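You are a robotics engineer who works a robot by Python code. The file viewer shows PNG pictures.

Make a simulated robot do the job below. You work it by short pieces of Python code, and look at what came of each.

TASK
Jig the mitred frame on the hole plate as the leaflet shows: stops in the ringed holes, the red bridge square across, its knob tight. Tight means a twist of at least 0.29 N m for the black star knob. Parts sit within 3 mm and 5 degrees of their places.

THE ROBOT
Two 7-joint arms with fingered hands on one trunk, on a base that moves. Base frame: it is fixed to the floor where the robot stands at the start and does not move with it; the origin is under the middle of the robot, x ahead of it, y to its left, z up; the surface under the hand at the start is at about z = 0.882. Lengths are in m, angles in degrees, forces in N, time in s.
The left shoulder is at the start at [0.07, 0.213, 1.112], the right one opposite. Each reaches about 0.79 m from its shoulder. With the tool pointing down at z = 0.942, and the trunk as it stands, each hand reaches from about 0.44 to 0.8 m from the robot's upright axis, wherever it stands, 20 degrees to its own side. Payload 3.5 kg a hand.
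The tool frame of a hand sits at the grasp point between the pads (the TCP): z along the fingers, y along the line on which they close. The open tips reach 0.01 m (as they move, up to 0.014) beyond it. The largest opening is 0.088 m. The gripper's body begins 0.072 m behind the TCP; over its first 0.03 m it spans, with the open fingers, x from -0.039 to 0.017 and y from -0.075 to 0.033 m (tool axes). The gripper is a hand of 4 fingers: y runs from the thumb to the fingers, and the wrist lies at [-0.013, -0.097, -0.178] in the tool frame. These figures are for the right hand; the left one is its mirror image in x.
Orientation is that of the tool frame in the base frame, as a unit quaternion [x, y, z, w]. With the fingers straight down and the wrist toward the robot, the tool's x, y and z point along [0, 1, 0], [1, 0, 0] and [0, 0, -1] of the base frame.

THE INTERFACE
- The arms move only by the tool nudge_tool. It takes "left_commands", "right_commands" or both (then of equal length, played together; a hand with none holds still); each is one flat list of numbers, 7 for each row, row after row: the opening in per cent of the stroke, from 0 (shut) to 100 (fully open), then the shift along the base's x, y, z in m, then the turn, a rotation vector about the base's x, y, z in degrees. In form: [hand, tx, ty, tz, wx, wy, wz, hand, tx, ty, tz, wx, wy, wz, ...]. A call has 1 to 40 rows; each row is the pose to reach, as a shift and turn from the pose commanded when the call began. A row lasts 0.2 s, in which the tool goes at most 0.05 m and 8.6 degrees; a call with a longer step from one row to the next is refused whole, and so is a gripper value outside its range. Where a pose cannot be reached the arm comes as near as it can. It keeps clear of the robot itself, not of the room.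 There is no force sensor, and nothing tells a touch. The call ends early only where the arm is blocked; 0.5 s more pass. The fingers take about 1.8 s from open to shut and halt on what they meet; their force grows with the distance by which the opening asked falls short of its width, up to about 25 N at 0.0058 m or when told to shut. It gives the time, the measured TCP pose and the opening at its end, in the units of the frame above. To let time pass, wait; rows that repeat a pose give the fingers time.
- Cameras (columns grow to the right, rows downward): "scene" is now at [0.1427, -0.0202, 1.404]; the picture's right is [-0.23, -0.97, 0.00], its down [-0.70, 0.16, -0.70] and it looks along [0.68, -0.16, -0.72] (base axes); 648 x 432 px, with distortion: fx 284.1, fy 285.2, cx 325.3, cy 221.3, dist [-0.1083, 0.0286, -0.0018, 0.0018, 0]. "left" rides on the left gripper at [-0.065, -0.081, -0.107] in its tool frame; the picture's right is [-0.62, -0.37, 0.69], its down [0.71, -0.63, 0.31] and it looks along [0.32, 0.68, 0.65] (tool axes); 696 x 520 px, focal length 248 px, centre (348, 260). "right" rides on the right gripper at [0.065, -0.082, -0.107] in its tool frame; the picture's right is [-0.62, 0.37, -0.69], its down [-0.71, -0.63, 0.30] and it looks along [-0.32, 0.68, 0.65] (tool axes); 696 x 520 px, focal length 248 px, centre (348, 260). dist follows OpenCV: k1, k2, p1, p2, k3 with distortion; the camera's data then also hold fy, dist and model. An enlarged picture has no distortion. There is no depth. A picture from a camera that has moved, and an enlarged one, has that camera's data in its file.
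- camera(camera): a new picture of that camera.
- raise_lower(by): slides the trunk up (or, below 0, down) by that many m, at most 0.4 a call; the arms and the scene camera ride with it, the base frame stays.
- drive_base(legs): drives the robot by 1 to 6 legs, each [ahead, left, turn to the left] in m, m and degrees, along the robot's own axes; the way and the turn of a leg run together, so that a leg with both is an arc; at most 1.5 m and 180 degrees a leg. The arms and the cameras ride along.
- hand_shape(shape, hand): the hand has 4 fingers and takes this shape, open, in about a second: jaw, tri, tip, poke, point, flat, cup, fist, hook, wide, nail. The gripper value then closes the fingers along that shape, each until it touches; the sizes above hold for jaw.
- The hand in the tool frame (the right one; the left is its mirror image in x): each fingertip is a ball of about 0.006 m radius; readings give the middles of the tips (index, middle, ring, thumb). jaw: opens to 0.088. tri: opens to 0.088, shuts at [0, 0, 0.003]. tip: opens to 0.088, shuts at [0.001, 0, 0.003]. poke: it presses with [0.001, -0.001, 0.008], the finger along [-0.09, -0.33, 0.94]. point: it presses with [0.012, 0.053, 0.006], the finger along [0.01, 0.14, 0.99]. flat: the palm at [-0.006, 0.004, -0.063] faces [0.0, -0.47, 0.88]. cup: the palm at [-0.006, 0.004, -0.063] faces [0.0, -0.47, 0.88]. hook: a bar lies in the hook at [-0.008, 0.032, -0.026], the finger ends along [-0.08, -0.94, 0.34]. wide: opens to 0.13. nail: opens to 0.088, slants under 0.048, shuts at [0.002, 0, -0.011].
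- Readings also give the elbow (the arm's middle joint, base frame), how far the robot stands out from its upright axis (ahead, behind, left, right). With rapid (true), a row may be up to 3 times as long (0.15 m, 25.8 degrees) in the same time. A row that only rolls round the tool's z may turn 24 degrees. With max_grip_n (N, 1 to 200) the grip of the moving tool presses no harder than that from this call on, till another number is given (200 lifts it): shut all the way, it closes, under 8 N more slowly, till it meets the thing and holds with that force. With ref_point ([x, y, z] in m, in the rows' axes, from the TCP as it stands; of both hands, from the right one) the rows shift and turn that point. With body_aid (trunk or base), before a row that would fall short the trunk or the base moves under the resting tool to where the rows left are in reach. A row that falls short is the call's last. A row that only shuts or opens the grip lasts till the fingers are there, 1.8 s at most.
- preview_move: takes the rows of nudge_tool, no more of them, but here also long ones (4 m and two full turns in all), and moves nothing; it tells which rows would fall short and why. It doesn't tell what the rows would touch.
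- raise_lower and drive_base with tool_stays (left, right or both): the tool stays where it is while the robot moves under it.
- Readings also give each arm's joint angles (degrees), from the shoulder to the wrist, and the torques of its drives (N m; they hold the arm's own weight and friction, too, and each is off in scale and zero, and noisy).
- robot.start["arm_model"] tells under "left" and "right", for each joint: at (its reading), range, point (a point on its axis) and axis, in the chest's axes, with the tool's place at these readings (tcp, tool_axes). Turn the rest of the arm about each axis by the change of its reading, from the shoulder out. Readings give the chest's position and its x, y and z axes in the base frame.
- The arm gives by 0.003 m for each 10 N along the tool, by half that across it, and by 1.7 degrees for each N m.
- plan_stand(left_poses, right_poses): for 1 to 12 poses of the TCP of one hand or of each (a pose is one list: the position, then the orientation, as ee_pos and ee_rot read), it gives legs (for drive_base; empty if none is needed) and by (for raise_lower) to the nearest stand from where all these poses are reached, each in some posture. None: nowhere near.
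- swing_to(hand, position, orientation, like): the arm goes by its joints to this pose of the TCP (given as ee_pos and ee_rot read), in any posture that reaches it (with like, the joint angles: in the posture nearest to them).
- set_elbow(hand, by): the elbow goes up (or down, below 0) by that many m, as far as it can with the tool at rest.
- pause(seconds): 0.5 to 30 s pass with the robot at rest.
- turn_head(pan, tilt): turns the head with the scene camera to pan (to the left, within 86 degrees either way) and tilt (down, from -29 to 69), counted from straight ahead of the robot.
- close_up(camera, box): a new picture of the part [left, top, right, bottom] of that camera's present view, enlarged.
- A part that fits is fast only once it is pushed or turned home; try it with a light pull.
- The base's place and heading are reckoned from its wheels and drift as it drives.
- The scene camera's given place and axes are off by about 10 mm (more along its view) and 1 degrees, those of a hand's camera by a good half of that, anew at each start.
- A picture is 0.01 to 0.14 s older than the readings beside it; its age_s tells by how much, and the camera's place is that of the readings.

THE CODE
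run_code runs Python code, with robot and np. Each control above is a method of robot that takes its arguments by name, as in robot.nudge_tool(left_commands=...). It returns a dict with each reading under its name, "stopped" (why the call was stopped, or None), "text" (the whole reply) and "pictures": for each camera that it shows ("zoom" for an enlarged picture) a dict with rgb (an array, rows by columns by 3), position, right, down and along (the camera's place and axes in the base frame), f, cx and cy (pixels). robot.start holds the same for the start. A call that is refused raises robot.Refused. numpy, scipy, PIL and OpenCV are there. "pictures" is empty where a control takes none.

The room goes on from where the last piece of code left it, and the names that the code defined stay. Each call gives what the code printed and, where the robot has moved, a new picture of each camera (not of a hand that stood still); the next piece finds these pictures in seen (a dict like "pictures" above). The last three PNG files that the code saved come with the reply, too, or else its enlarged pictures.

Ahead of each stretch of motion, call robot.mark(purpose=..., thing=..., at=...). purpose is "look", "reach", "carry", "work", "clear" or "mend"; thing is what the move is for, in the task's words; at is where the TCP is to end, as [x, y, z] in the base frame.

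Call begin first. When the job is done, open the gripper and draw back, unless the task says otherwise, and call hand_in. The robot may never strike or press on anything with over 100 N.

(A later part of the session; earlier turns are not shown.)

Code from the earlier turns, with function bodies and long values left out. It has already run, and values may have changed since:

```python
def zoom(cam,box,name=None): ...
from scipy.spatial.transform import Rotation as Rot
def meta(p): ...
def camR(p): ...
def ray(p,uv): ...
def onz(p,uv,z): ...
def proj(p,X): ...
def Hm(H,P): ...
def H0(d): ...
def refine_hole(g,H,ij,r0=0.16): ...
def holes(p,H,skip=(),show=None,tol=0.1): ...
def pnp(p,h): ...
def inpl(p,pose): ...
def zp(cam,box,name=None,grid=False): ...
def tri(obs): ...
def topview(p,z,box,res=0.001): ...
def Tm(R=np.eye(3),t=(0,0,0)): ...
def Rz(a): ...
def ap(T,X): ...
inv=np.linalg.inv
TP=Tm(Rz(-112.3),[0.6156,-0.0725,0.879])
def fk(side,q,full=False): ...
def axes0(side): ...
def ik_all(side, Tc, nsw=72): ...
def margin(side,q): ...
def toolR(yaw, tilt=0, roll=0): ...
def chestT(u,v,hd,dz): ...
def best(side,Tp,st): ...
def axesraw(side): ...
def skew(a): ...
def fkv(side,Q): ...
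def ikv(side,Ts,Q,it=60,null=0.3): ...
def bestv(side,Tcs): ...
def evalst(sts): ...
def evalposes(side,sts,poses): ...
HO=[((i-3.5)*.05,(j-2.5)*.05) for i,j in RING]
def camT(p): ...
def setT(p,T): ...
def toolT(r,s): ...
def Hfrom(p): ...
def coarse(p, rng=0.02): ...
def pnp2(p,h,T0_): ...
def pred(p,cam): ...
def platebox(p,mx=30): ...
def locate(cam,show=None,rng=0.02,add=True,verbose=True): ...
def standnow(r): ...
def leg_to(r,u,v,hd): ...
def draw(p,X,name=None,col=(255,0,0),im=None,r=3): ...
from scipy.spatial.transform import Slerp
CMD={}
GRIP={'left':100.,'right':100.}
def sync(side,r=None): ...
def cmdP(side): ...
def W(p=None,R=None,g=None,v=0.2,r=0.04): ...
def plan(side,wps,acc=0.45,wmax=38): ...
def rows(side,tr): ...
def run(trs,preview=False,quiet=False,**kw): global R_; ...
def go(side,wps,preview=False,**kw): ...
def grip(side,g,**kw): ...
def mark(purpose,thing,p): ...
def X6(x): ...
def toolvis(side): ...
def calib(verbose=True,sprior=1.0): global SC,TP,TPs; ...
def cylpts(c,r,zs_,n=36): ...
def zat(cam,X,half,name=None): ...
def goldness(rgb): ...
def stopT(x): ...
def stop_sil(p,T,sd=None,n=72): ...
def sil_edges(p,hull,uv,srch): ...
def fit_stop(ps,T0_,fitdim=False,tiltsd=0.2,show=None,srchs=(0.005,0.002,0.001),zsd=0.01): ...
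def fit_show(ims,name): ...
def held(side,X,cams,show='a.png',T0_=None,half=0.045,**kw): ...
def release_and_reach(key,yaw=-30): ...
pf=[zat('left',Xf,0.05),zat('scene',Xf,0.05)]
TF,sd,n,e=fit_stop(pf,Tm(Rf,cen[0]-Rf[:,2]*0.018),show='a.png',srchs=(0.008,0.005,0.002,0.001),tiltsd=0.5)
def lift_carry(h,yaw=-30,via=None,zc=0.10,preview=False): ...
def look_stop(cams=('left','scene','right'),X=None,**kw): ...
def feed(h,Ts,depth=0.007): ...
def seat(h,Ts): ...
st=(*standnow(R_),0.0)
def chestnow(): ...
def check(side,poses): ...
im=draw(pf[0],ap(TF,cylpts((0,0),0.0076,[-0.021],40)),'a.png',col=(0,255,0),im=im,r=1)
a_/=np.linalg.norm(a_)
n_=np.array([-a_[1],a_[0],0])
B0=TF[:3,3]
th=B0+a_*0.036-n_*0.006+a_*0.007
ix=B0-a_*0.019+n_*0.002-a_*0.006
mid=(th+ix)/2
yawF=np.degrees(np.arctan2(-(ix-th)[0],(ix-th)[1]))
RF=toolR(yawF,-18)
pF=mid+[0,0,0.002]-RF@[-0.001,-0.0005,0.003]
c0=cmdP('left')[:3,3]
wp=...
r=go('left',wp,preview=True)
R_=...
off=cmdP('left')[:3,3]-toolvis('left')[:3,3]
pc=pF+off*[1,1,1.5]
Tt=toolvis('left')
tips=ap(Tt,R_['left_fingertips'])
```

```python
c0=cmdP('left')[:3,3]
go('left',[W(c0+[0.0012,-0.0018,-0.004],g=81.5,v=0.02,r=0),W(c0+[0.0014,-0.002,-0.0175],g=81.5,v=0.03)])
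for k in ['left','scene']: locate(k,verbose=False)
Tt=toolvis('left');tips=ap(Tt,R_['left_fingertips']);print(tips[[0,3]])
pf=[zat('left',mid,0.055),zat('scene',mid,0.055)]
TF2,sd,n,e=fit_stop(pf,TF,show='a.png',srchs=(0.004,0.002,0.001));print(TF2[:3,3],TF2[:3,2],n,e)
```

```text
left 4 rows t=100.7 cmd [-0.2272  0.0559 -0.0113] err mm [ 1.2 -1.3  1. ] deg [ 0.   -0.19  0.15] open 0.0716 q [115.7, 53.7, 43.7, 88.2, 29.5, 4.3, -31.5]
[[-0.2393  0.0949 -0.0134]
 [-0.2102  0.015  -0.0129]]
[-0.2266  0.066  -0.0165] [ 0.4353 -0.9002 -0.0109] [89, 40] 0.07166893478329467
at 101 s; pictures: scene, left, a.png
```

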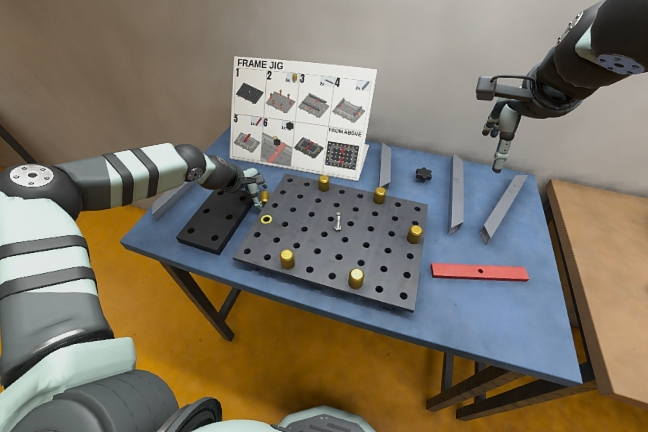

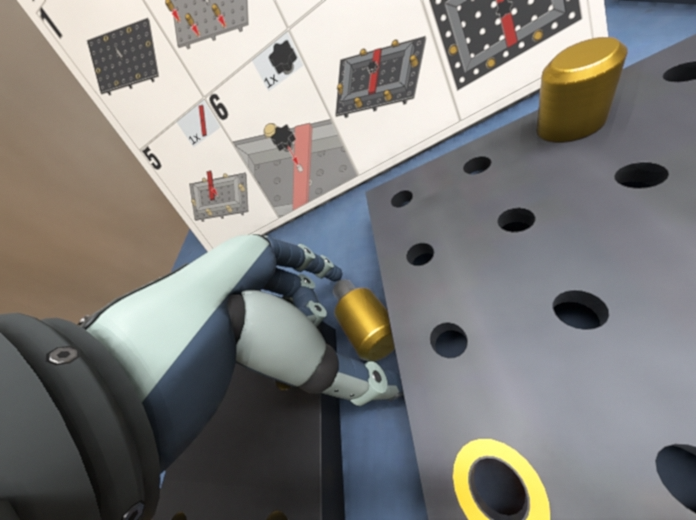

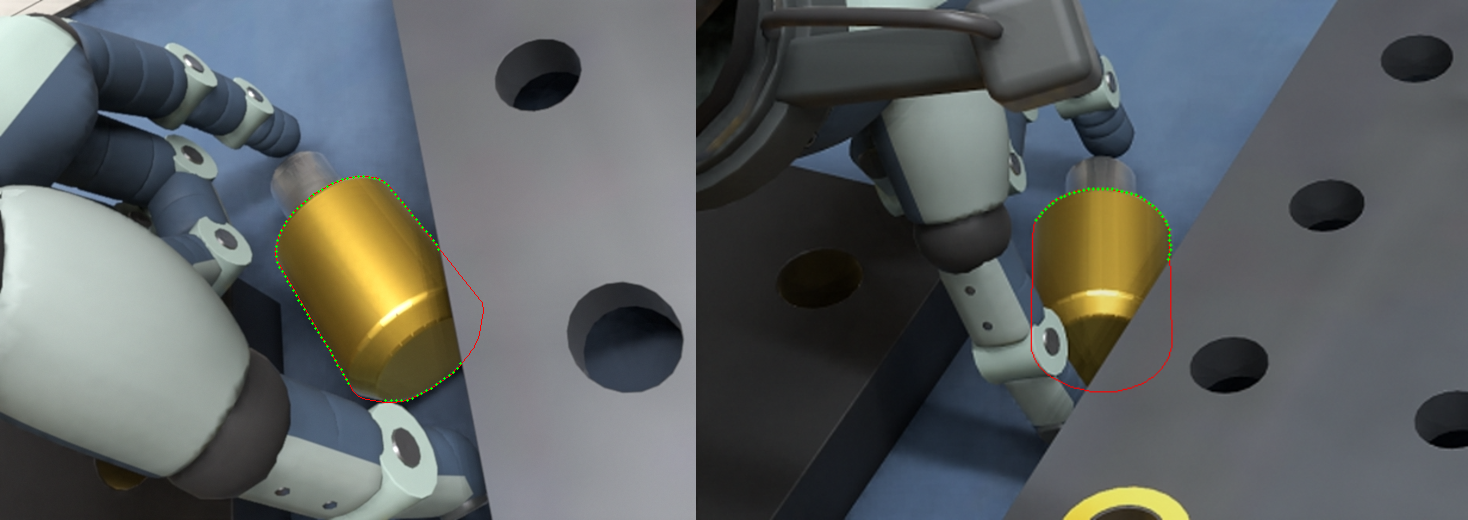

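```python
c0=cmdP('left')[:3,3]
tr=plan('left',[W(c0+[-0.0005,0.0015,-0.002],g=74,v=0.01)])
run({'left':tr+[(0,tr[-1][1])]},max_grip_n=6);print(R_['left_fingertips'])
for k in ['left','scene']: locate(k,verbose=False)
Tt=toolvis('left');tips=ap(Tt,R_['left_fingertips']);print(tips[[0,3]])
pf=[zat('left',mid,0.055),zat('scene',mid,0.055)]
TF2,sd,n,e=fit_stop(pf,TF,show='a.png',srchs=(0.004,0.002,0.001));print(TF2[:3,3],TF2[:3,2],n,e)
```

```text
left 3 rows t=102.9 cmd [-0.2277  0.0574 -0.0133] err mm [ 1.  -0.2  1.6] deg [ 0.   -0.19  0.15] open 0.0537 q [115.4, 53.4, 43.7, 87.4, 29.2, 3.8, -31.6]
[[0.0004, 0.0294, 0.0032], [0.0068, -0.0032, -0.0452], [0.021, -0.0063, -0.05], [0.0002, -0.0368, 0.003]]
[[-0.2366  0.0854 -0.0153]
 [-0.2143  0.023  -0.015 ]]
[-0.2261  0.0628 -0.0164] [ 0.4323 -0.9016 -0.0151] [73, 40] 0.06535559993202125
at 103 s; pictures: scene, left, a.png
```

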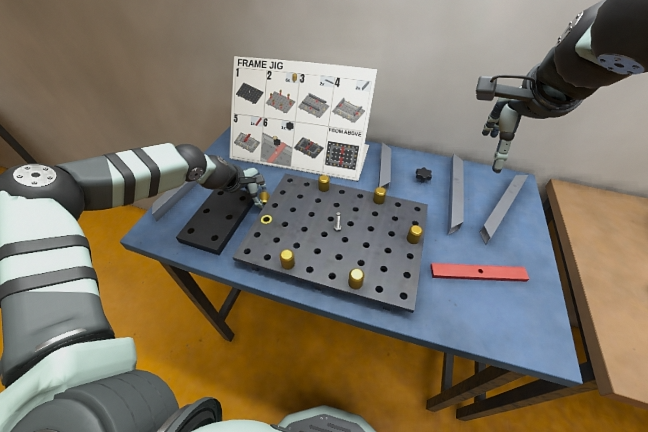

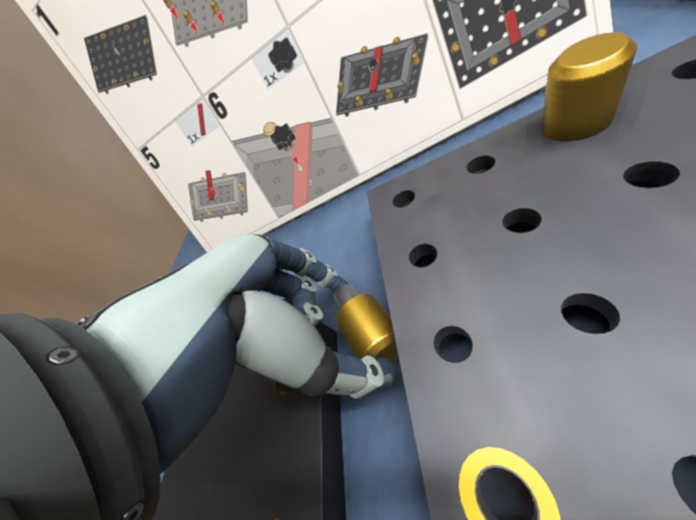

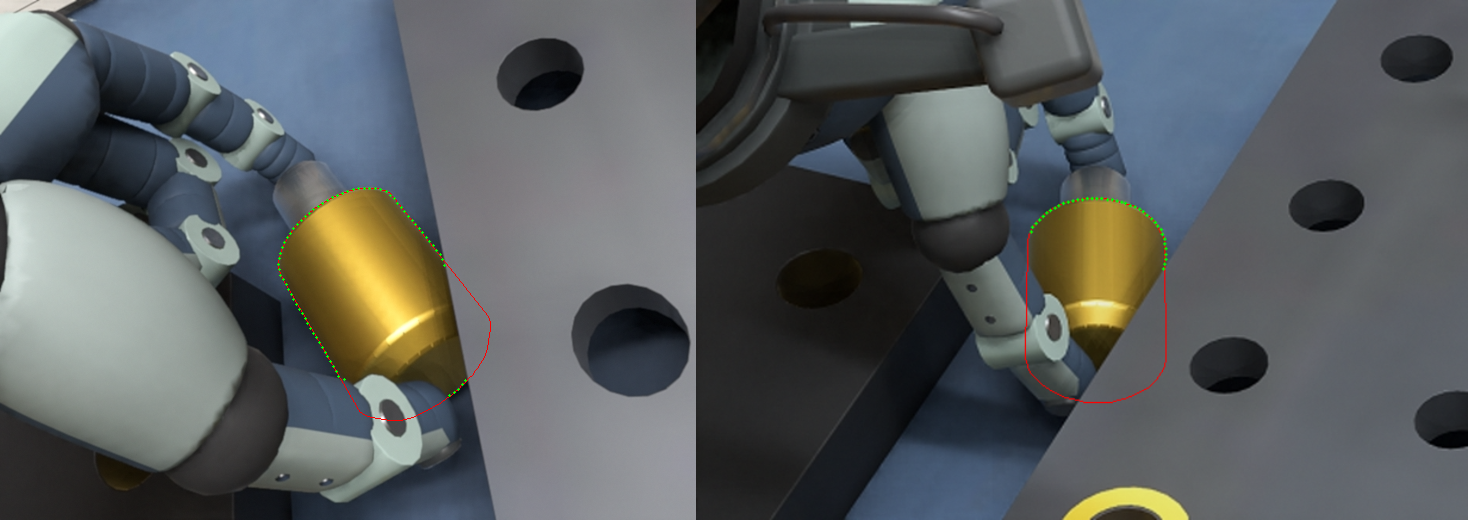

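```python
c0=cmdP('left')[:3,3];D=np.array([-0.038,0.072,0])
mark('mend','fallen stop',c0+D)
go('left',[W(c0+D*0.2+[0,0,0.0025],v=0.04,r=0.008),W(c0+D*0.85+[0,0,0.003],v=0.06,r=0.008),W(c0+D+[0,0,-0.0008],v=0.025)]);print(R_['left_fingertips'])
for k in ['left','scene']: locate(k,verbose=False)
Tg=TF2.copy();Tg[:3,3]+=D;m2=ap(Tg,[0,0,0.01])
pf=[zat('left',m2,0.055),zat('scene',m2,0.055)]
TF3,sd,n,e=fit_stop(pf,Tg,show='a.png',srchs=(0.004,0.002,0.001));print(TF3[:3,3],TF3[:3,2],n,e)
```

```text
left 10 rows t=105.3 cmd [-0.2657  0.1294 -0.0141] err mm [ 0.9 -0.8  2. ] deg [ 0.05 -0.07  0.08] open 0.0537 q [105.3, 40.8, 44.1, 57.1, 23.9, -13.8, -33.5]
[[0.0004, 0.0294, 0.0032], [0.0072, -0.0025, -0.0498], [0.0214, -0.0036, -0.0561], [0.0002, -0.0368, 0.003]]
left few holes 2
[-0.2638  0.1317 -0.0157] [ 0.421  -0.9071 -0.0039] [80, 62] 0.10985060006527869
at 105 s; pictures: scene, left, a.png
```

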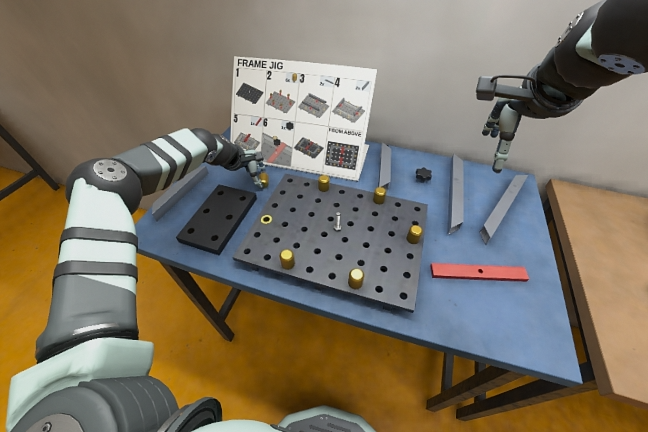

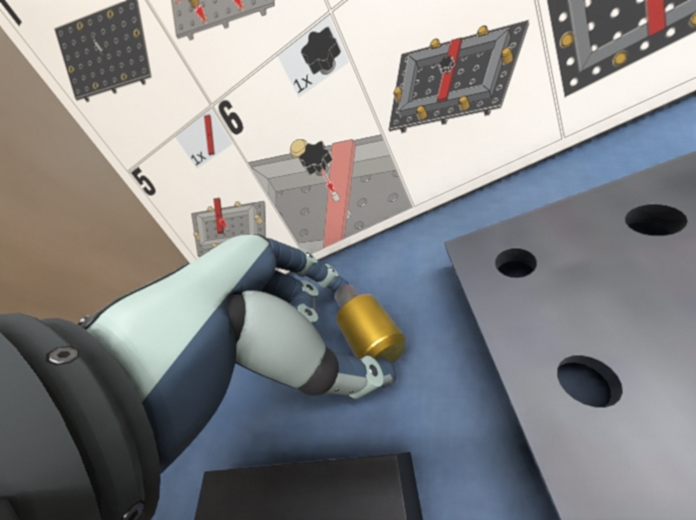

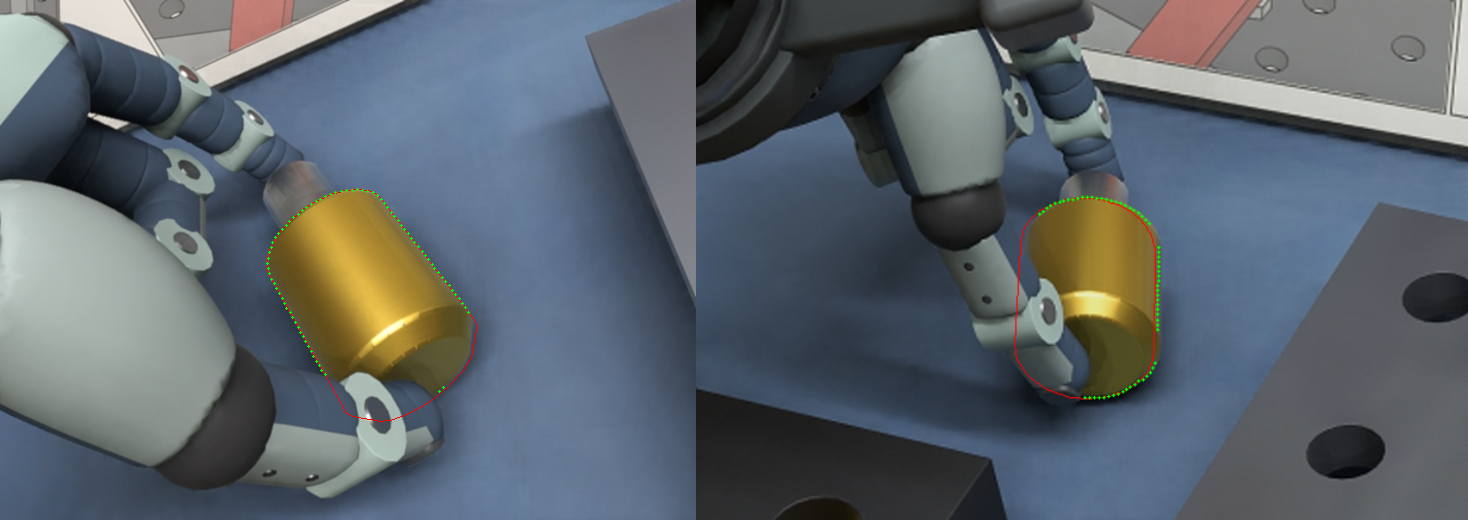

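```python
c0=cmdP('left')[:3,3]
mG=ap(TF3,[0,0,0.018]);mG[2]=-0.0168;RG=toolR(-65,35)
hov=mG-RG[:,2]*0.065
wp=[W(c0+[-0.003,-0.003,0.03],v=0.07,r=0.01),W(c0+[0,-0.02,0.06],toolR(5,-8),r=0.02),W(hov,RG,r=0.02)]
r=go('left',wp,preview=True)
if 'every row is in reach' in r['text']:
    run({'left':[(g,CMD['left']) for g in (64,68,74,80)]})
    mark('mend','fallen stop',mG);go('left',wp)
    R_=robot.hand_shape(shape='tri',hand='left');GRIP['left']=100
    for k in ['left','scene']: locate(k)
    pf=[zat('left',mG,0.06),zat('scene',mG,0.06)];fit_show([p['rgb'] for p in pf],'b.png')
```

```text
18 rows: every row is in reach
left fingertips at the last pose, as now bent (base frame): [[0.779, 0.092, 0.916], [0.752, 0.121, 0.964], [0.76, 0.124, 0.976], [0.775, 0.156, 0.917]]
left 4 rows t=107.0 cmd [-0.2657  0.1294 -0.0141] err mm [ 1.  -1.8  0.7] deg [-0.12 -0.13  0.22] open 0.0721 q [105.2, 40.8, 44.1, 57.3, 23.9, -13.5, -33.4]
left 18 rows t=111.1 cmd [-0.2405  0.0816  0.0364] err mm [ 1.  -2.4  1.5] deg [-0.21 -0.06 -0.17] open 0.0721 q [126.9, 47.0, 20.8, 82.7, -0.4, -18.4, -116.8]
left holes 9 err 0.09 off pred mm [-0.297  -0.5449  0.2423] deg [ 0.0999 -0.0922 -0.0477]
scene holes 43 err 0.06 off pred mm [-0.1067 -0.2043  0.1842] deg [-0.0008  0.0091 -0.0054]
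at 112 s; pictures: scene, left, b.png
```

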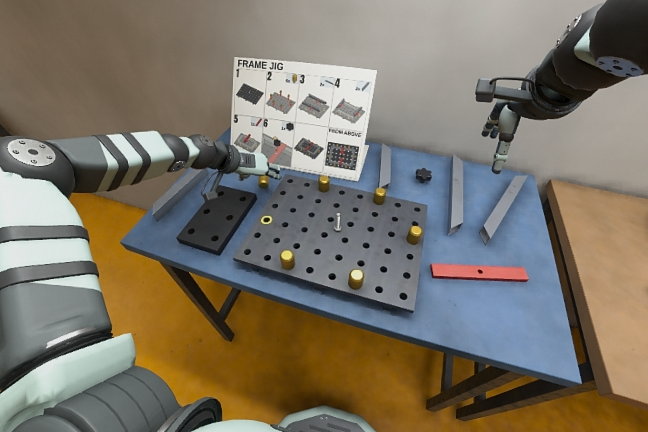

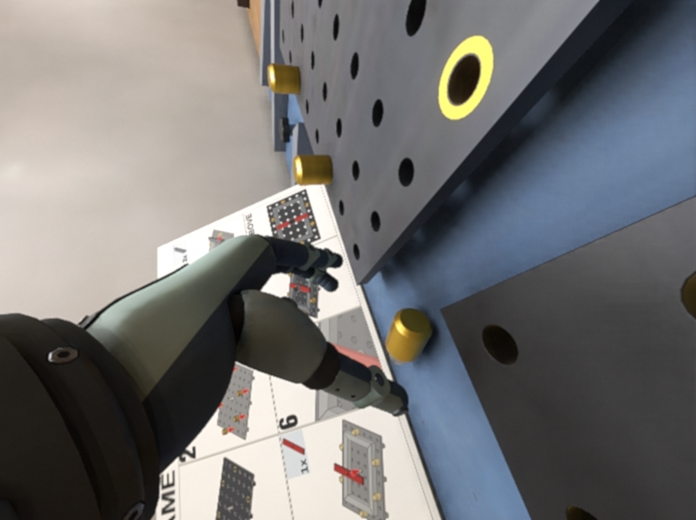

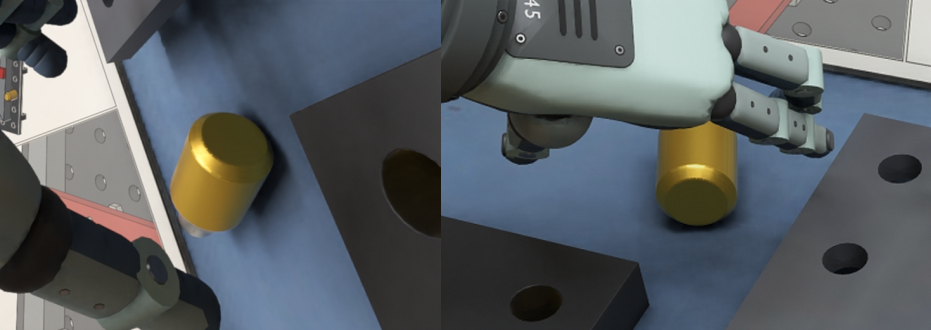

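```python
Tg=TF3.copy();Tg[2,3]=-0.0168;Tg[1,3]+=0.002
TF4,sd,n,e=fit_stop(pf,Tg,show='a.png',srchs=(0.005,0.002,0.001),zsd=0.0005);print(TF4[:3,3],TF4[:3,2],n,e)
ax=TF4[:3,2];yawG=np.degrees(np.arctan2(ax[1],ax[0]));print(yawG)
RG=toolR(yawG,35);mG=ap(TF4,[0,0,0.019]);mG[2]=-0.0172
off=cmdP('left')[:3,3]-toolvis('left')[:3,3];print(off)
pG=mG-RG@[0.0004,-0.0005,0.004]+off*[1,1,0]+[0,0,-0.001]
run({'left':[(70,CMD['left'])]+[]}) if 0 else None
wp=[W(pG-RG[:,2]*0.04,RG,56,v=0.03,r=0.005),W(pG,RG,56,v=0.05)]
go('left',wp)
for k in ['left','scene']: locate(k)
Tt=toolvis('left');tips=ap(Tt,R_['left_fingertips']);print(ap(inv(Tt),mG),'\n',tips[[0,1,3]])
pf=[zat('left',mG,0.05),zat('scene',mG,0.06)];fit_show([draw(p,tips[[0,1,3]]) for p in pf],'b.png')
```

```text
[-0.2644  0.1347 -0.0169] [ 0.4254 -0.9048 -0.0185] [85, 55] 0.1321126732012528
-64.82189712955731
[-0.0023  0.002  -0.0011]
left 9 rows t=114.3 cmd [-0.257   0.1173 -0.0152] err mm [ 1.3 -1.6  1.7] deg [-0.17 -0.17 -0.38] open 0.0503 q [110.7, 42.5, 25.5, 65.6, -7.8, -23.2, -114.8]
left few holes 2
scene holes 43 err 0.05 off pred mm [-0.1056 -0.1284  0.2723] deg [-0.0062  0.0085 -0.0041]
[-0.     -0.0002  0.005 ] 
 [[-0.2252  0.1253 -0.0203]
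 [-0.2305  0.1349 -0.0109]
 [-0.2838  0.1033 -0.0152]]
at 114 s; pictures: scene, left, a.png, b.png
```

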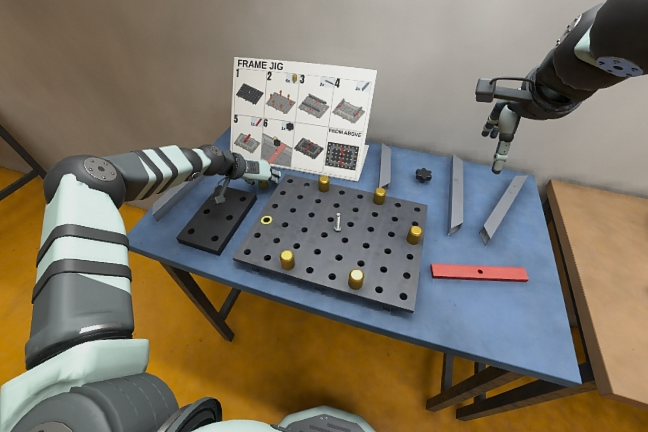

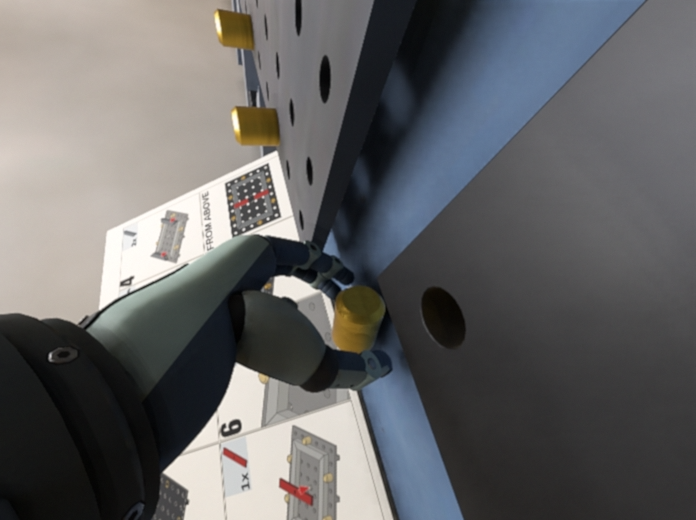

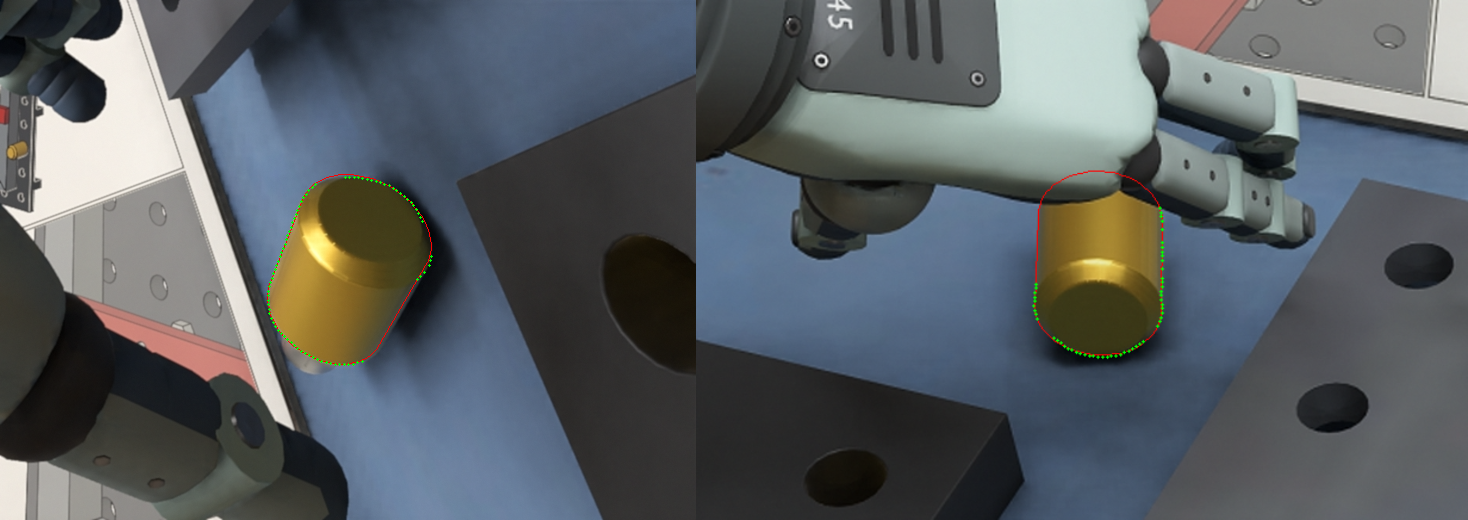

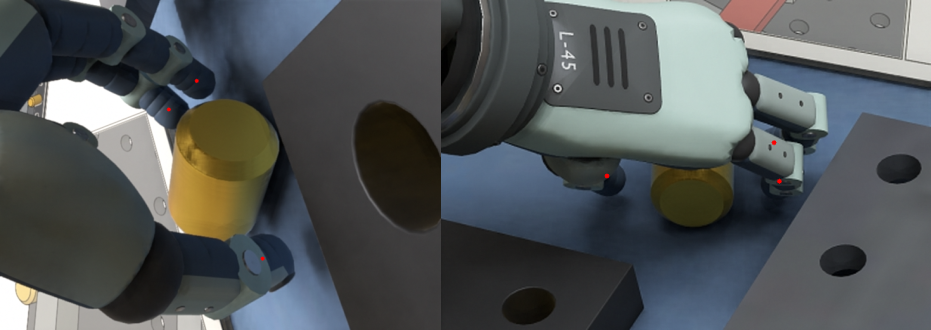

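```python
grip('left',0,max_grip_n=8);print(R_['left_fingertips'])
c0=cmdP('left')[:3,3]
go('left',[W(c0+[0,0,0.016],v=0.04)]);print(R_['left_fingertips'])
for k in ['left','scene']: locate(k)
Tg=TF4.copy();Tg[2,3]+=0.015;m2=ap(Tg,[0,0,0.012])
pf=[zat('left',m2,0.045),zat('scene',m2,0.055)]
TF5,sd,n,e=fit_stop(pf,Tg,show='a.png',srchs=(0.004,0.002,0.001));QS=inv(toolvis('left'))@TF5;print(TF5[:3,3],TF5[:3,2],n,e,QS[:3,3],QS[:3,2])
```

```text
left 1 rows t=116.2 cmd [-0.257   0.1173 -0.0152] err mm [ 1.2 -1.7  1.5] deg [-0.17 -0.17 -0.38] open 0.0238 q [110.7, 42.5, 25.5, 65.6, -7.9, -23.1, -114.9]
[[-0.0064, 0.0172, 0.0036], [0.0079, 0.0169, 0.0027], [0.0215, -0.0064, -0.0503], [0.001, -0.0202, 0.0013]]
left 3 rows t=117.3 cmd [-0.257   0.1173  0.0008] err mm [ 1.2 -2.   2.9] deg [-0.17 -0.17 -0.38] open 0.0233 q [113.6, 42.6, 24.6, 66.8, -6.7, -23.9, -114.4]
[[-0.0064, 0.0172, 0.0036], [0.0079, 0.0169, 0.0027], [0.0204, -0.0049, -0.0539], [-0.0011, -0.0201, 0.0015]]
left few holes 3
scene holes 43 err 0.05 off pred mm [-0.0821 -0.0695  0.2161] deg [-0.0057 -0.0049 -0.0062]
[-0.2637  0.1347 -0.0047] [ 0.3601 -0.9189  0.1612] [64, 40] 0.17800382362752823 [ 0.0136 -0.0003  0.0184] [-0.7177 -0.0573 -0.694 ]
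at 117 s; pictures: scene, left, a.png
```

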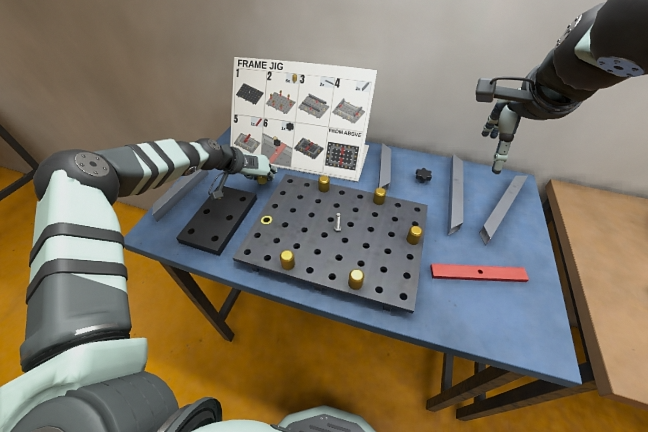

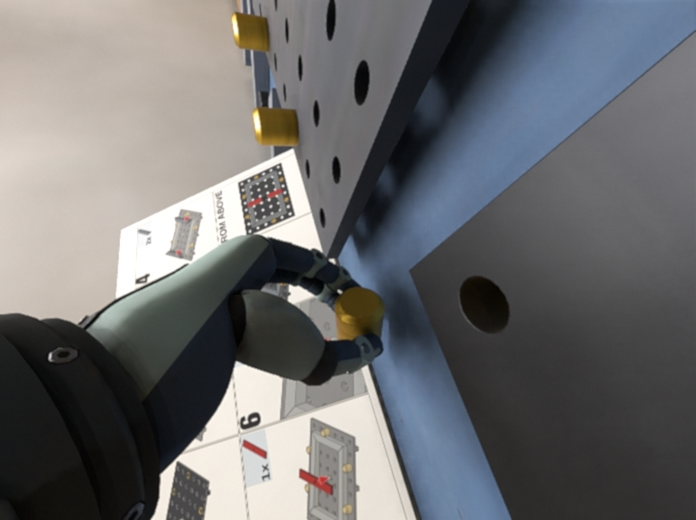

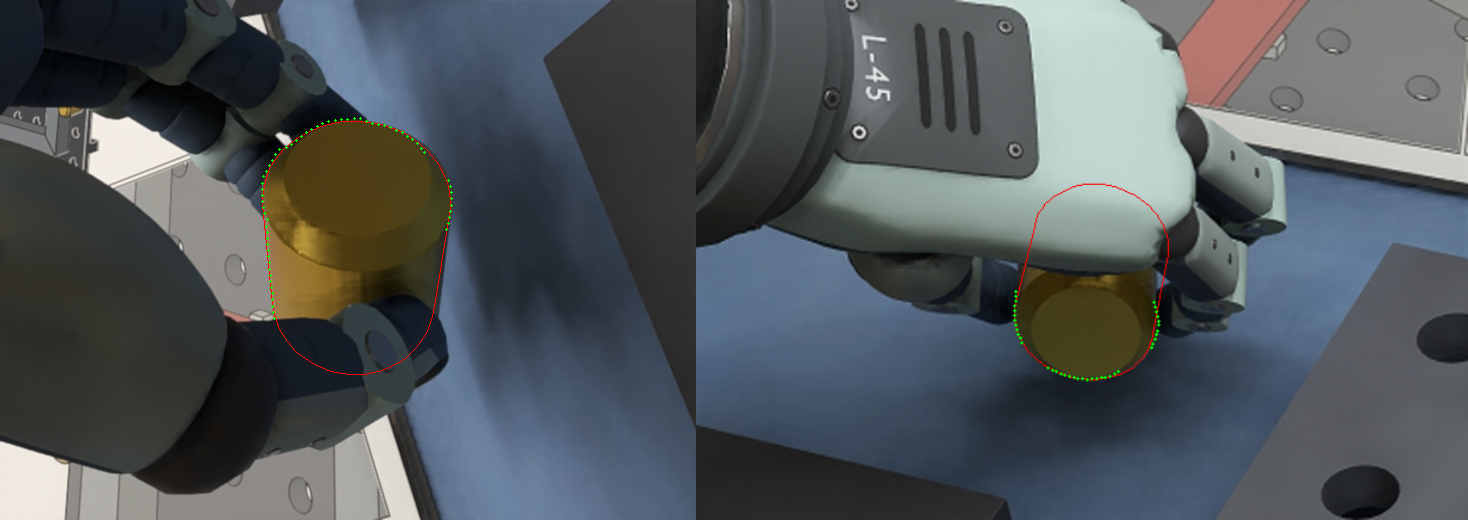

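```python
def upright(QS,R0):
    v=R0@QS[:3,2];return Rot.align_vectors([[0,0,1]],[v])[0].as_matrix()@R0
h=np.array(HO[2]);RU=upright(QS,toolR(-22,-46));pU=np.array([*h,0.033])-RU@QS[:3,3]+[-0.001,0.0015,-0.001]
c0=cmdP('left')[:3,3];Rc=cmdP('left')[:3,:3];sl=Slerp([0,1],Rot.from_matrix([Rc,RU]))
wp=[W(c0+[0.002,-0.006,0.04],sl(0.08).as_matrix(),v=0.08,r=0.02),W([-0.225,0.05,0.075],sl(0.55).as_matrix(),r=0.03),W(pU+[0,0,0.022],RU,r=0.015),W(pU,v=0.05)]
tr=plan('left',wp,wmax=30);r=run({'left':tr},preview=True)
if 'every row is in reach' in r['text']:
    mark('carry','stop',pU-[0,0,0.033]);run({'left':tr});print(R_['left_fingertips'])
    locate('left');Tg=toolvis('left')@QS
    Ts=look_stop(X=Tg[:3,3],T0_=Tm(t=Tg[:3,3]))
```

```text
21 rows: every row is in reach
left fingertips at the last pose, as now bent (base frame): [[0.664, 0.084, 0.938], [0.671, 0.092, 0.928], [0.691, 0.142, 0.96], [0.641, 0.114, 0.938]]
left 21 rows t=122.0 cmd [-0.1789 -0.0206  0.0545] err mm [ 0.  -1.8  1.1] deg [ 0.03 -0.03  0.11] open 0.0234 q [115.1, 60.1, 46.4, 76.6, 20.7, -53.7, -50.6]
[[-0.0064, 0.0172, 0.0036], [0.0079, 0.0169, 0.0027], [0.0209, -0.0039, -0.0554], [0.0001, -0.0198, 0.002]]
left holes 29 err 0.07 off pred mm [-1.3911 -1.2063  0.4967] deg [-0.099  -0.0226  0.126 ]
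stop base [-0.1774 -0.0265  0.0336] axis [0.0489 0.0611 0.9969] [69, 100] fit mm 0.13 | in tool [ 0.0143 -0.0021  0.0181] [-0.7336  0.0192 -0.6793] | tool [-0.179  -0.0223  0.0563] pin tip [-0.1783 -0.0277  0.0146]
at 122 s; pictures: scene, left, b.png
```

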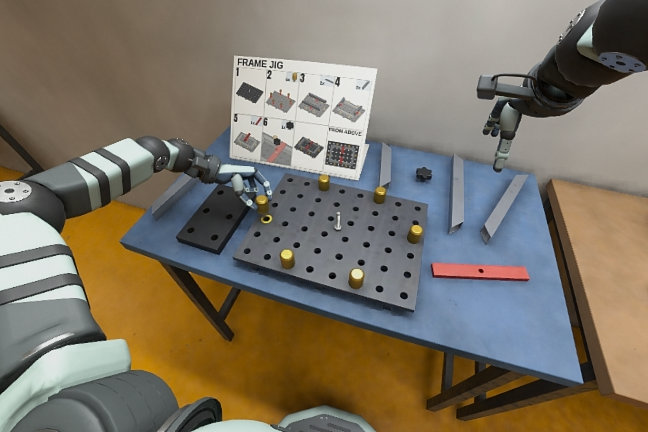

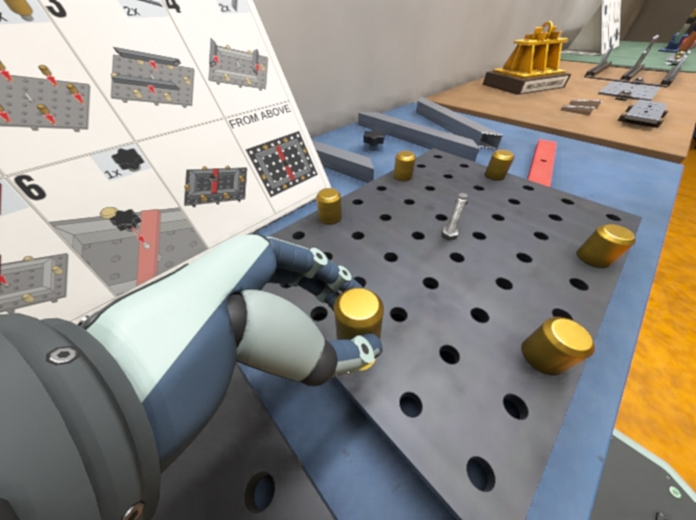

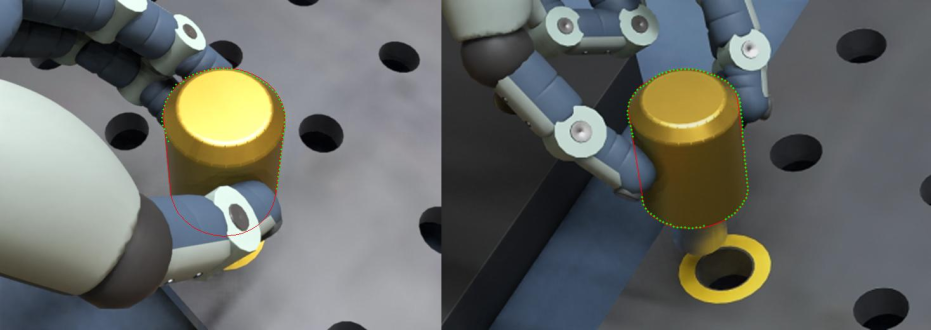

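```python
dR=Rot.align_vectors([[0,0,1]],[Ts[:3,2]])[0].as_matrix();Cp=cmdP('left')
newp=np.array([*h,0.0225])+dR@(Cp[:3,3]-Ts[:3,3])
go('left',[W(newp,dR@Cp[:3,:3],v=0.025)])
locate('left',verbose=False);QS=np.eye(4);X=np.array([*h,0.023])
Ts=look_stop(X=X)
```

```text
left 3 rows t=122.9 cmd [-0.1775 -0.0204  0.0437] err mm [ 0.6 -2.   0.5] deg [-0.33  0.04  0.  ] open 0.0234 q [110.5, 62.2, 49.0, 77.1, 15.3, -53.0, -50.8]
stop base [-0.1739 -0.0251  0.0213] axis [0.0019 0.0171 0.9999] [69, 79] fit mm 0.15 | in tool [ 0.0144 -0.0022  0.0183] [-0.7312  0.0286 -0.6816] | tool [-0.1766 -0.022   0.0443] pin tip [-0.174  -0.0254  0.0023]
at 123 s; pictures: scene, left, b.png
```

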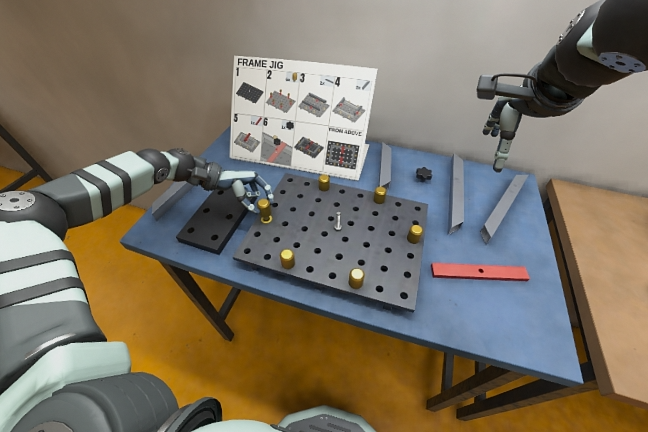

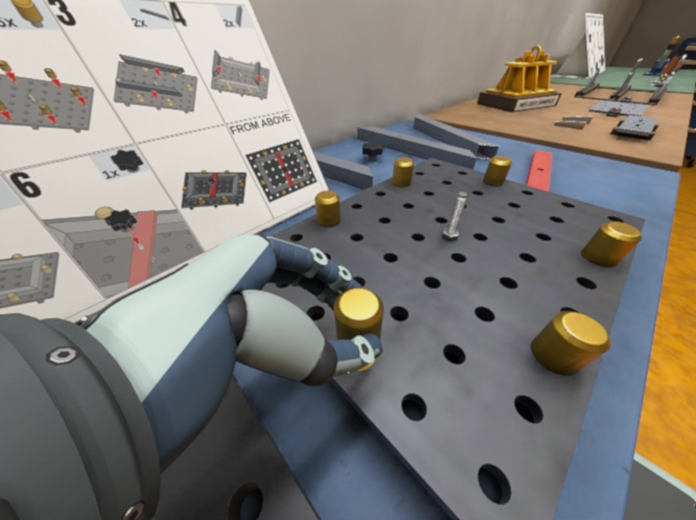

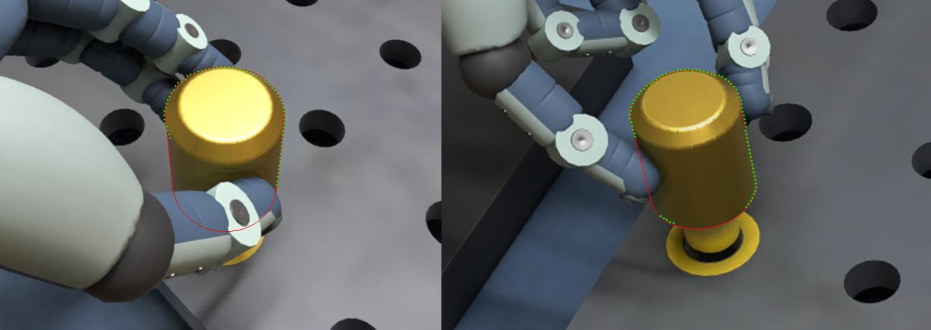

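```python
feed(h,Ts);Ts=look_stop(X=np.array([*h,0.012]))
Q=inv(toolvis('left'))@Ts
if Ts[2,3]<0.015 and Ts[2,2]>0.994:
    seat(h,Ts);Ts=look_stop(X=np.array([*h,0.0]))
```

```text
left 3 rows t=123.9 cmd [-0.1785 -0.02    0.0344] err mm [ 1.5 -2.6  0.1] deg [-0.33  0.04  0.  ] open 0.0234 q [108.9, 62.2, 49.0, 76.9, 14.1, -52.7, -51.1]
stop base [-0.1741 -0.0256  0.0119] axis [0.0046 0.0101 0.9999] [67, 76] fit mm 0.12 | in tool [ 0.0145 -0.0021  0.0183] [-0.7349  0.0239 -0.6778] | tool [-0.1767 -0.0226  0.035 ] pin tip [-0.1742 -0.0258 -0.0071]
left 3 rows t=124.9 cmd [-0.1793 -0.0196  0.0199] err mm [ 1.1 -1.   1.3] deg [-0.3   0.01 -0.1 ] open 0.0234 q [106.1, 61.5, 49.4, 75.4, 11.9, -52.8, -51.1]
stop base [-0.175  -0.0245 -0.0008] axis [-0.0065 -0.002   1.    ] [68, 105] fit mm 0.12 | in tool [ 0.0141 -0.0021  0.018 ] [-0.7317  0.0103 -0.6815] | tool [-0.1777 -0.0215  0.0218] pin tip [-0.1748 -0.0244 -0.0198]
at 125 s; pictures: scene, left, b.png
```

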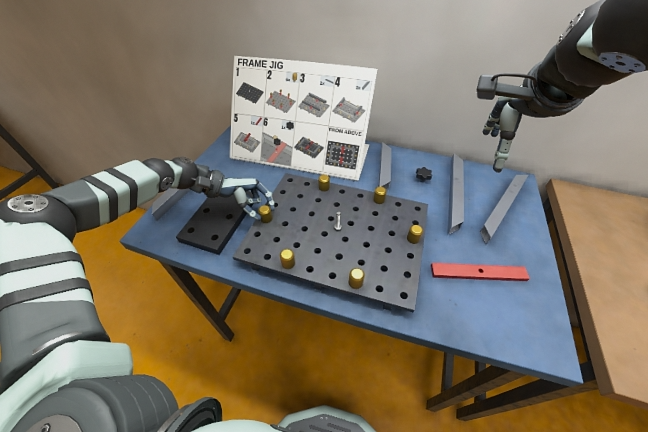

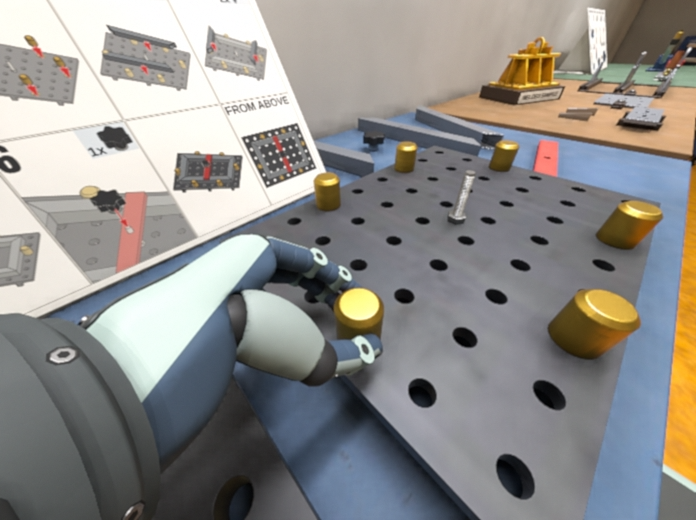

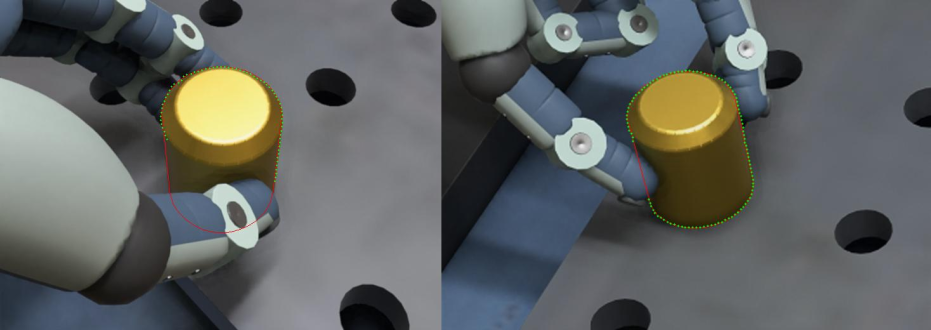

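```python
SEEDS=np.array([[153,17,47,88,56,-26,-20],[60,60,60,70,0,0,0],[100,30,30,50,0,-50,-90],[125,-5,55,120,60,0,60],[90,0,70,120,40,20,60],[110,60,25,70,15,-50,-110.]])
sts=[(u,v,hd,dz) for u in [0.04,0.08,0.12,0.16] for v in [-0.41,-0.44] for hd in [15,22,29] for dz in [0,0.08]]
Rp=[((0.278,0.251,-0.015),90,0),((0,0.094,0.017),0,0),((0.408,0.237,-0.015),66,0),((0,-0.094,0.017),0,0),((0,-0.094,0.07),0,0),((0,-0.094,0.017),0,-10),((0,-0.094,0.07),0,-10),((0.408,0.237,-0.015),66,-10),((0.066,0.288,-0.015),98,0),((0.066,0.288,0.06),98,0),((0.066,0.288,-0.015),98,10),((0.066,0.288,0.06),98,10),((-0.144,0,0.017),90,0)]
print(toolR(0,10)[:,2],toolR(98,10)[:,2])
mr,Q=evalposes('right',sts,Rp)
print(' '*25,'  Dp   Dq   Ep   Eq  Eqh Eq-  Eqh-  Ep-   Cp  Cph  Cp+ Cph+   Cq')
for st,b in zip(sts,mr): print('%-24s'%str(st),' '.join('%4d'%x for x in b))
```

```text
[-0.1736  0.     -0.9848] [ 0.0242 -0.172  -0.9848]
                            Dp   Dq   Ep   Eq  Eqh Eq-  Eqh-  Ep-   Cp  Cph  Cp+ Cph+   Cq
(0.04, -0.41, 15, 0)       35   28   38    0    0    4    7   51  -22  -17  -46 -124   38
(0.04, -0.41, 15, 0.08)    11   26   21    0    2   -6    1   47  -27  -23  -80  -90   37
(0.04, -0.41, 22, 0)       45   23   45  -35  -41    2    1   40   21   27  -30  -25   34
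(0.04, -0.41, 22, 0.08)    36   28   34    0  -23    0    3   53  -11   20  -36  -33   38
(0.04, -0.41, 29, 0)       47   16   41  -82  -86  -24  -30   28   42   45   -4    9   28
(0.04, -0.41, 29, 0.08)    45   21   39  -23  -68    0  -13   46   29   41  -25   -5   31
(0.04, -0.44, 15, 0)      -15   30   -5    4    3    7   10   41  -40  -81 -201  -87   38
(0.04, -0.44, 15, 0.08)   -42   29  -35    4    5    1    4   27 -125 -129 -152 -177   36
(0.04, -0.44, 22, 0)       21   29   22  -12  -17    5    4   48  -29  -25 -121  -42   40
(0.04, -0.44, 22, 0.08)   -11   33  -10    4    0    3    6   38  -75  -29  -83 -114   44
(0.04, -0.44, 29, 0)       36   22   32  -61  -66   -7  -12   37   -3    9  -66  -55   33
(0.04, -0.44, 29, 0.08)    17   27   -2   -6  -48    5    0   43  -22   -4  -41  -46   37
(0.08, -0.41, 15, 0)       41   22   49    4    9    0    6   52  -55  -29  -55 -121   31
(0.08, -0.41, 15, 0.08)    28   21   39   -5    1  -14   -6   56  -60  -28 -152  -54   30
(0.08, -0.41, 22, 0)       50   27   50    4    3    3   10   41    9   20  -82  -37   40
(0.08, -0.41, 22, 0.08)    43   26   47    0    4   -5    1   57  -17    9  -61  -42   39
(0.08, -0.41, 29, 0)       47   23   37   -9  -14    6    5   28   39   42   -9   -4   35
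(0.08, -0.41, 29, 0.08)    51   27   52    1    0    0    4   41   24   39  -32  -10   39
(0.08, -0.44, 15, 0)       -4   24   29    8   12    3    8   51 -115  -40 -179 -125   31
(0.08, -0.44, 15, 0.08)   -23   23   -4    2    5   -3    1   42 -136  -85 -214 -121   29
(0.08, -0.44, 22, 0)       33   29   41    7    6    7   12   49  -67  -29  -68  -67   40
(0.08, -0.44, 22, 0.08)     9   29   27    4    8    1    4   50  -45  -38  -74 -134   39
(0.08, -0.44, 29, 0)       44   28   45    1    0    8    7   34   -7   -3  -75  -46   40
(0.08, -0.44, 29, 0.08)    32   32   36    6    2    4    8   54  -26   -8  -62 -114   44
(0.12, -0.41, 15, 0)       45   17   55    1    6  -16    1   52  -33  -54 -123  -78   24
(0.12, -0.41, 15, 0.08)    34   16   49  -13   -4  -34  -24   63  -95  -33  -82  -77   23
(0.12, -0.41, 22, 0)       55   22   49    4   10    0    5   45   -7   -3  -53 -121   33
(0.12, -0.41, 22, 0.08)    47   21   56   -3    1  -13   -5   57  -25   -8  -96  -86   32
(0.12, -0.41, 29, 0)       50   27   33    7    7    4    9   28   34   38  -18  -11   42
(0.12, -0.41, 29, 0.08)    56   25   55    0    4   -2    1   43    9   33  -67  -20   41
(0.12, -0.44, 15, 0)       13   18   42    4    9   -3    3   57 -136 -103 -149 -142   23
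(0.12, -0.44, 15, 0.08)   -16   18   29    0    2  -16   -9   50 -164 -169 -172 -147   22
(0.12, -0.44, 22, 0)       39   24   51    8   13    3    7   50  -43  -67 -129 -125   33
(0.12, -0.44, 22, 0.08)    23   23   41    2    5   -2    1   58  -62  -47 -201 -217   32
(0.12, -0.44, 29, 0)       49   29   47   10    9    7   11   36  -16  -10 -122 -127   43
(0.12, -0.44, 29, 0.08)    39   29   48    5    8    2    5   53  -32  -17 -101  -78   41
(0.16, -0.41, 15, 0)       47   11   57  -14    1  -43  -25   52  -96  -37 -158 -147   16
(0.16, -0.41, 15, 0.08)    37   11   55  -29  -22  -62  -48   64  -84  -36  -93  -86   15
(0.16, -0.41, 22, 0)       58   17   49    0    5  -16    0   46  -21  -16  -79  -44   26
(0.16, -0.41, 22, 0.08)    50   16   62  -12   -3  -30  -22   58  -29  -22 -170  -42   25
(0.16, -0.41, 29, 0)       52   22   35    4    9    0    4   31   24   29  -28  -35   35
(0.16, -0.41, 29, 0.08)    59   21   55    0    2  -10   -3   46   -9   23  -64  -28   34
(0.16, -0.44, 15, 0)       21   12   49    0    3  -28  -14   57 -116  -71 -174 -176   14
(0.16, -0.44, 15, 0.08)   -11   13   39  -13   -5  -41  -33   56 -204  -67 -193 -205   13
(0.16, -0.44, 22, 0)       42   18   55    4    8   -4    2   50 -116 -142  -87  -87   25
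(0.16, -0.44, 22, 0.08)    29   18   49    0    2  -14   -8   63  -75 -140 -174  -92   24
(0.16, -0.44, 29, 0)       52   24   46    8   12    3    6   39  -25  -25  -47 -119   35
(0.16, -0.44, 29, 0.08)    43   24   56    3    6    0    1   55  -61  -26 -141  -51   34
at 125 s; pictures: none, as the robot has not moved
```

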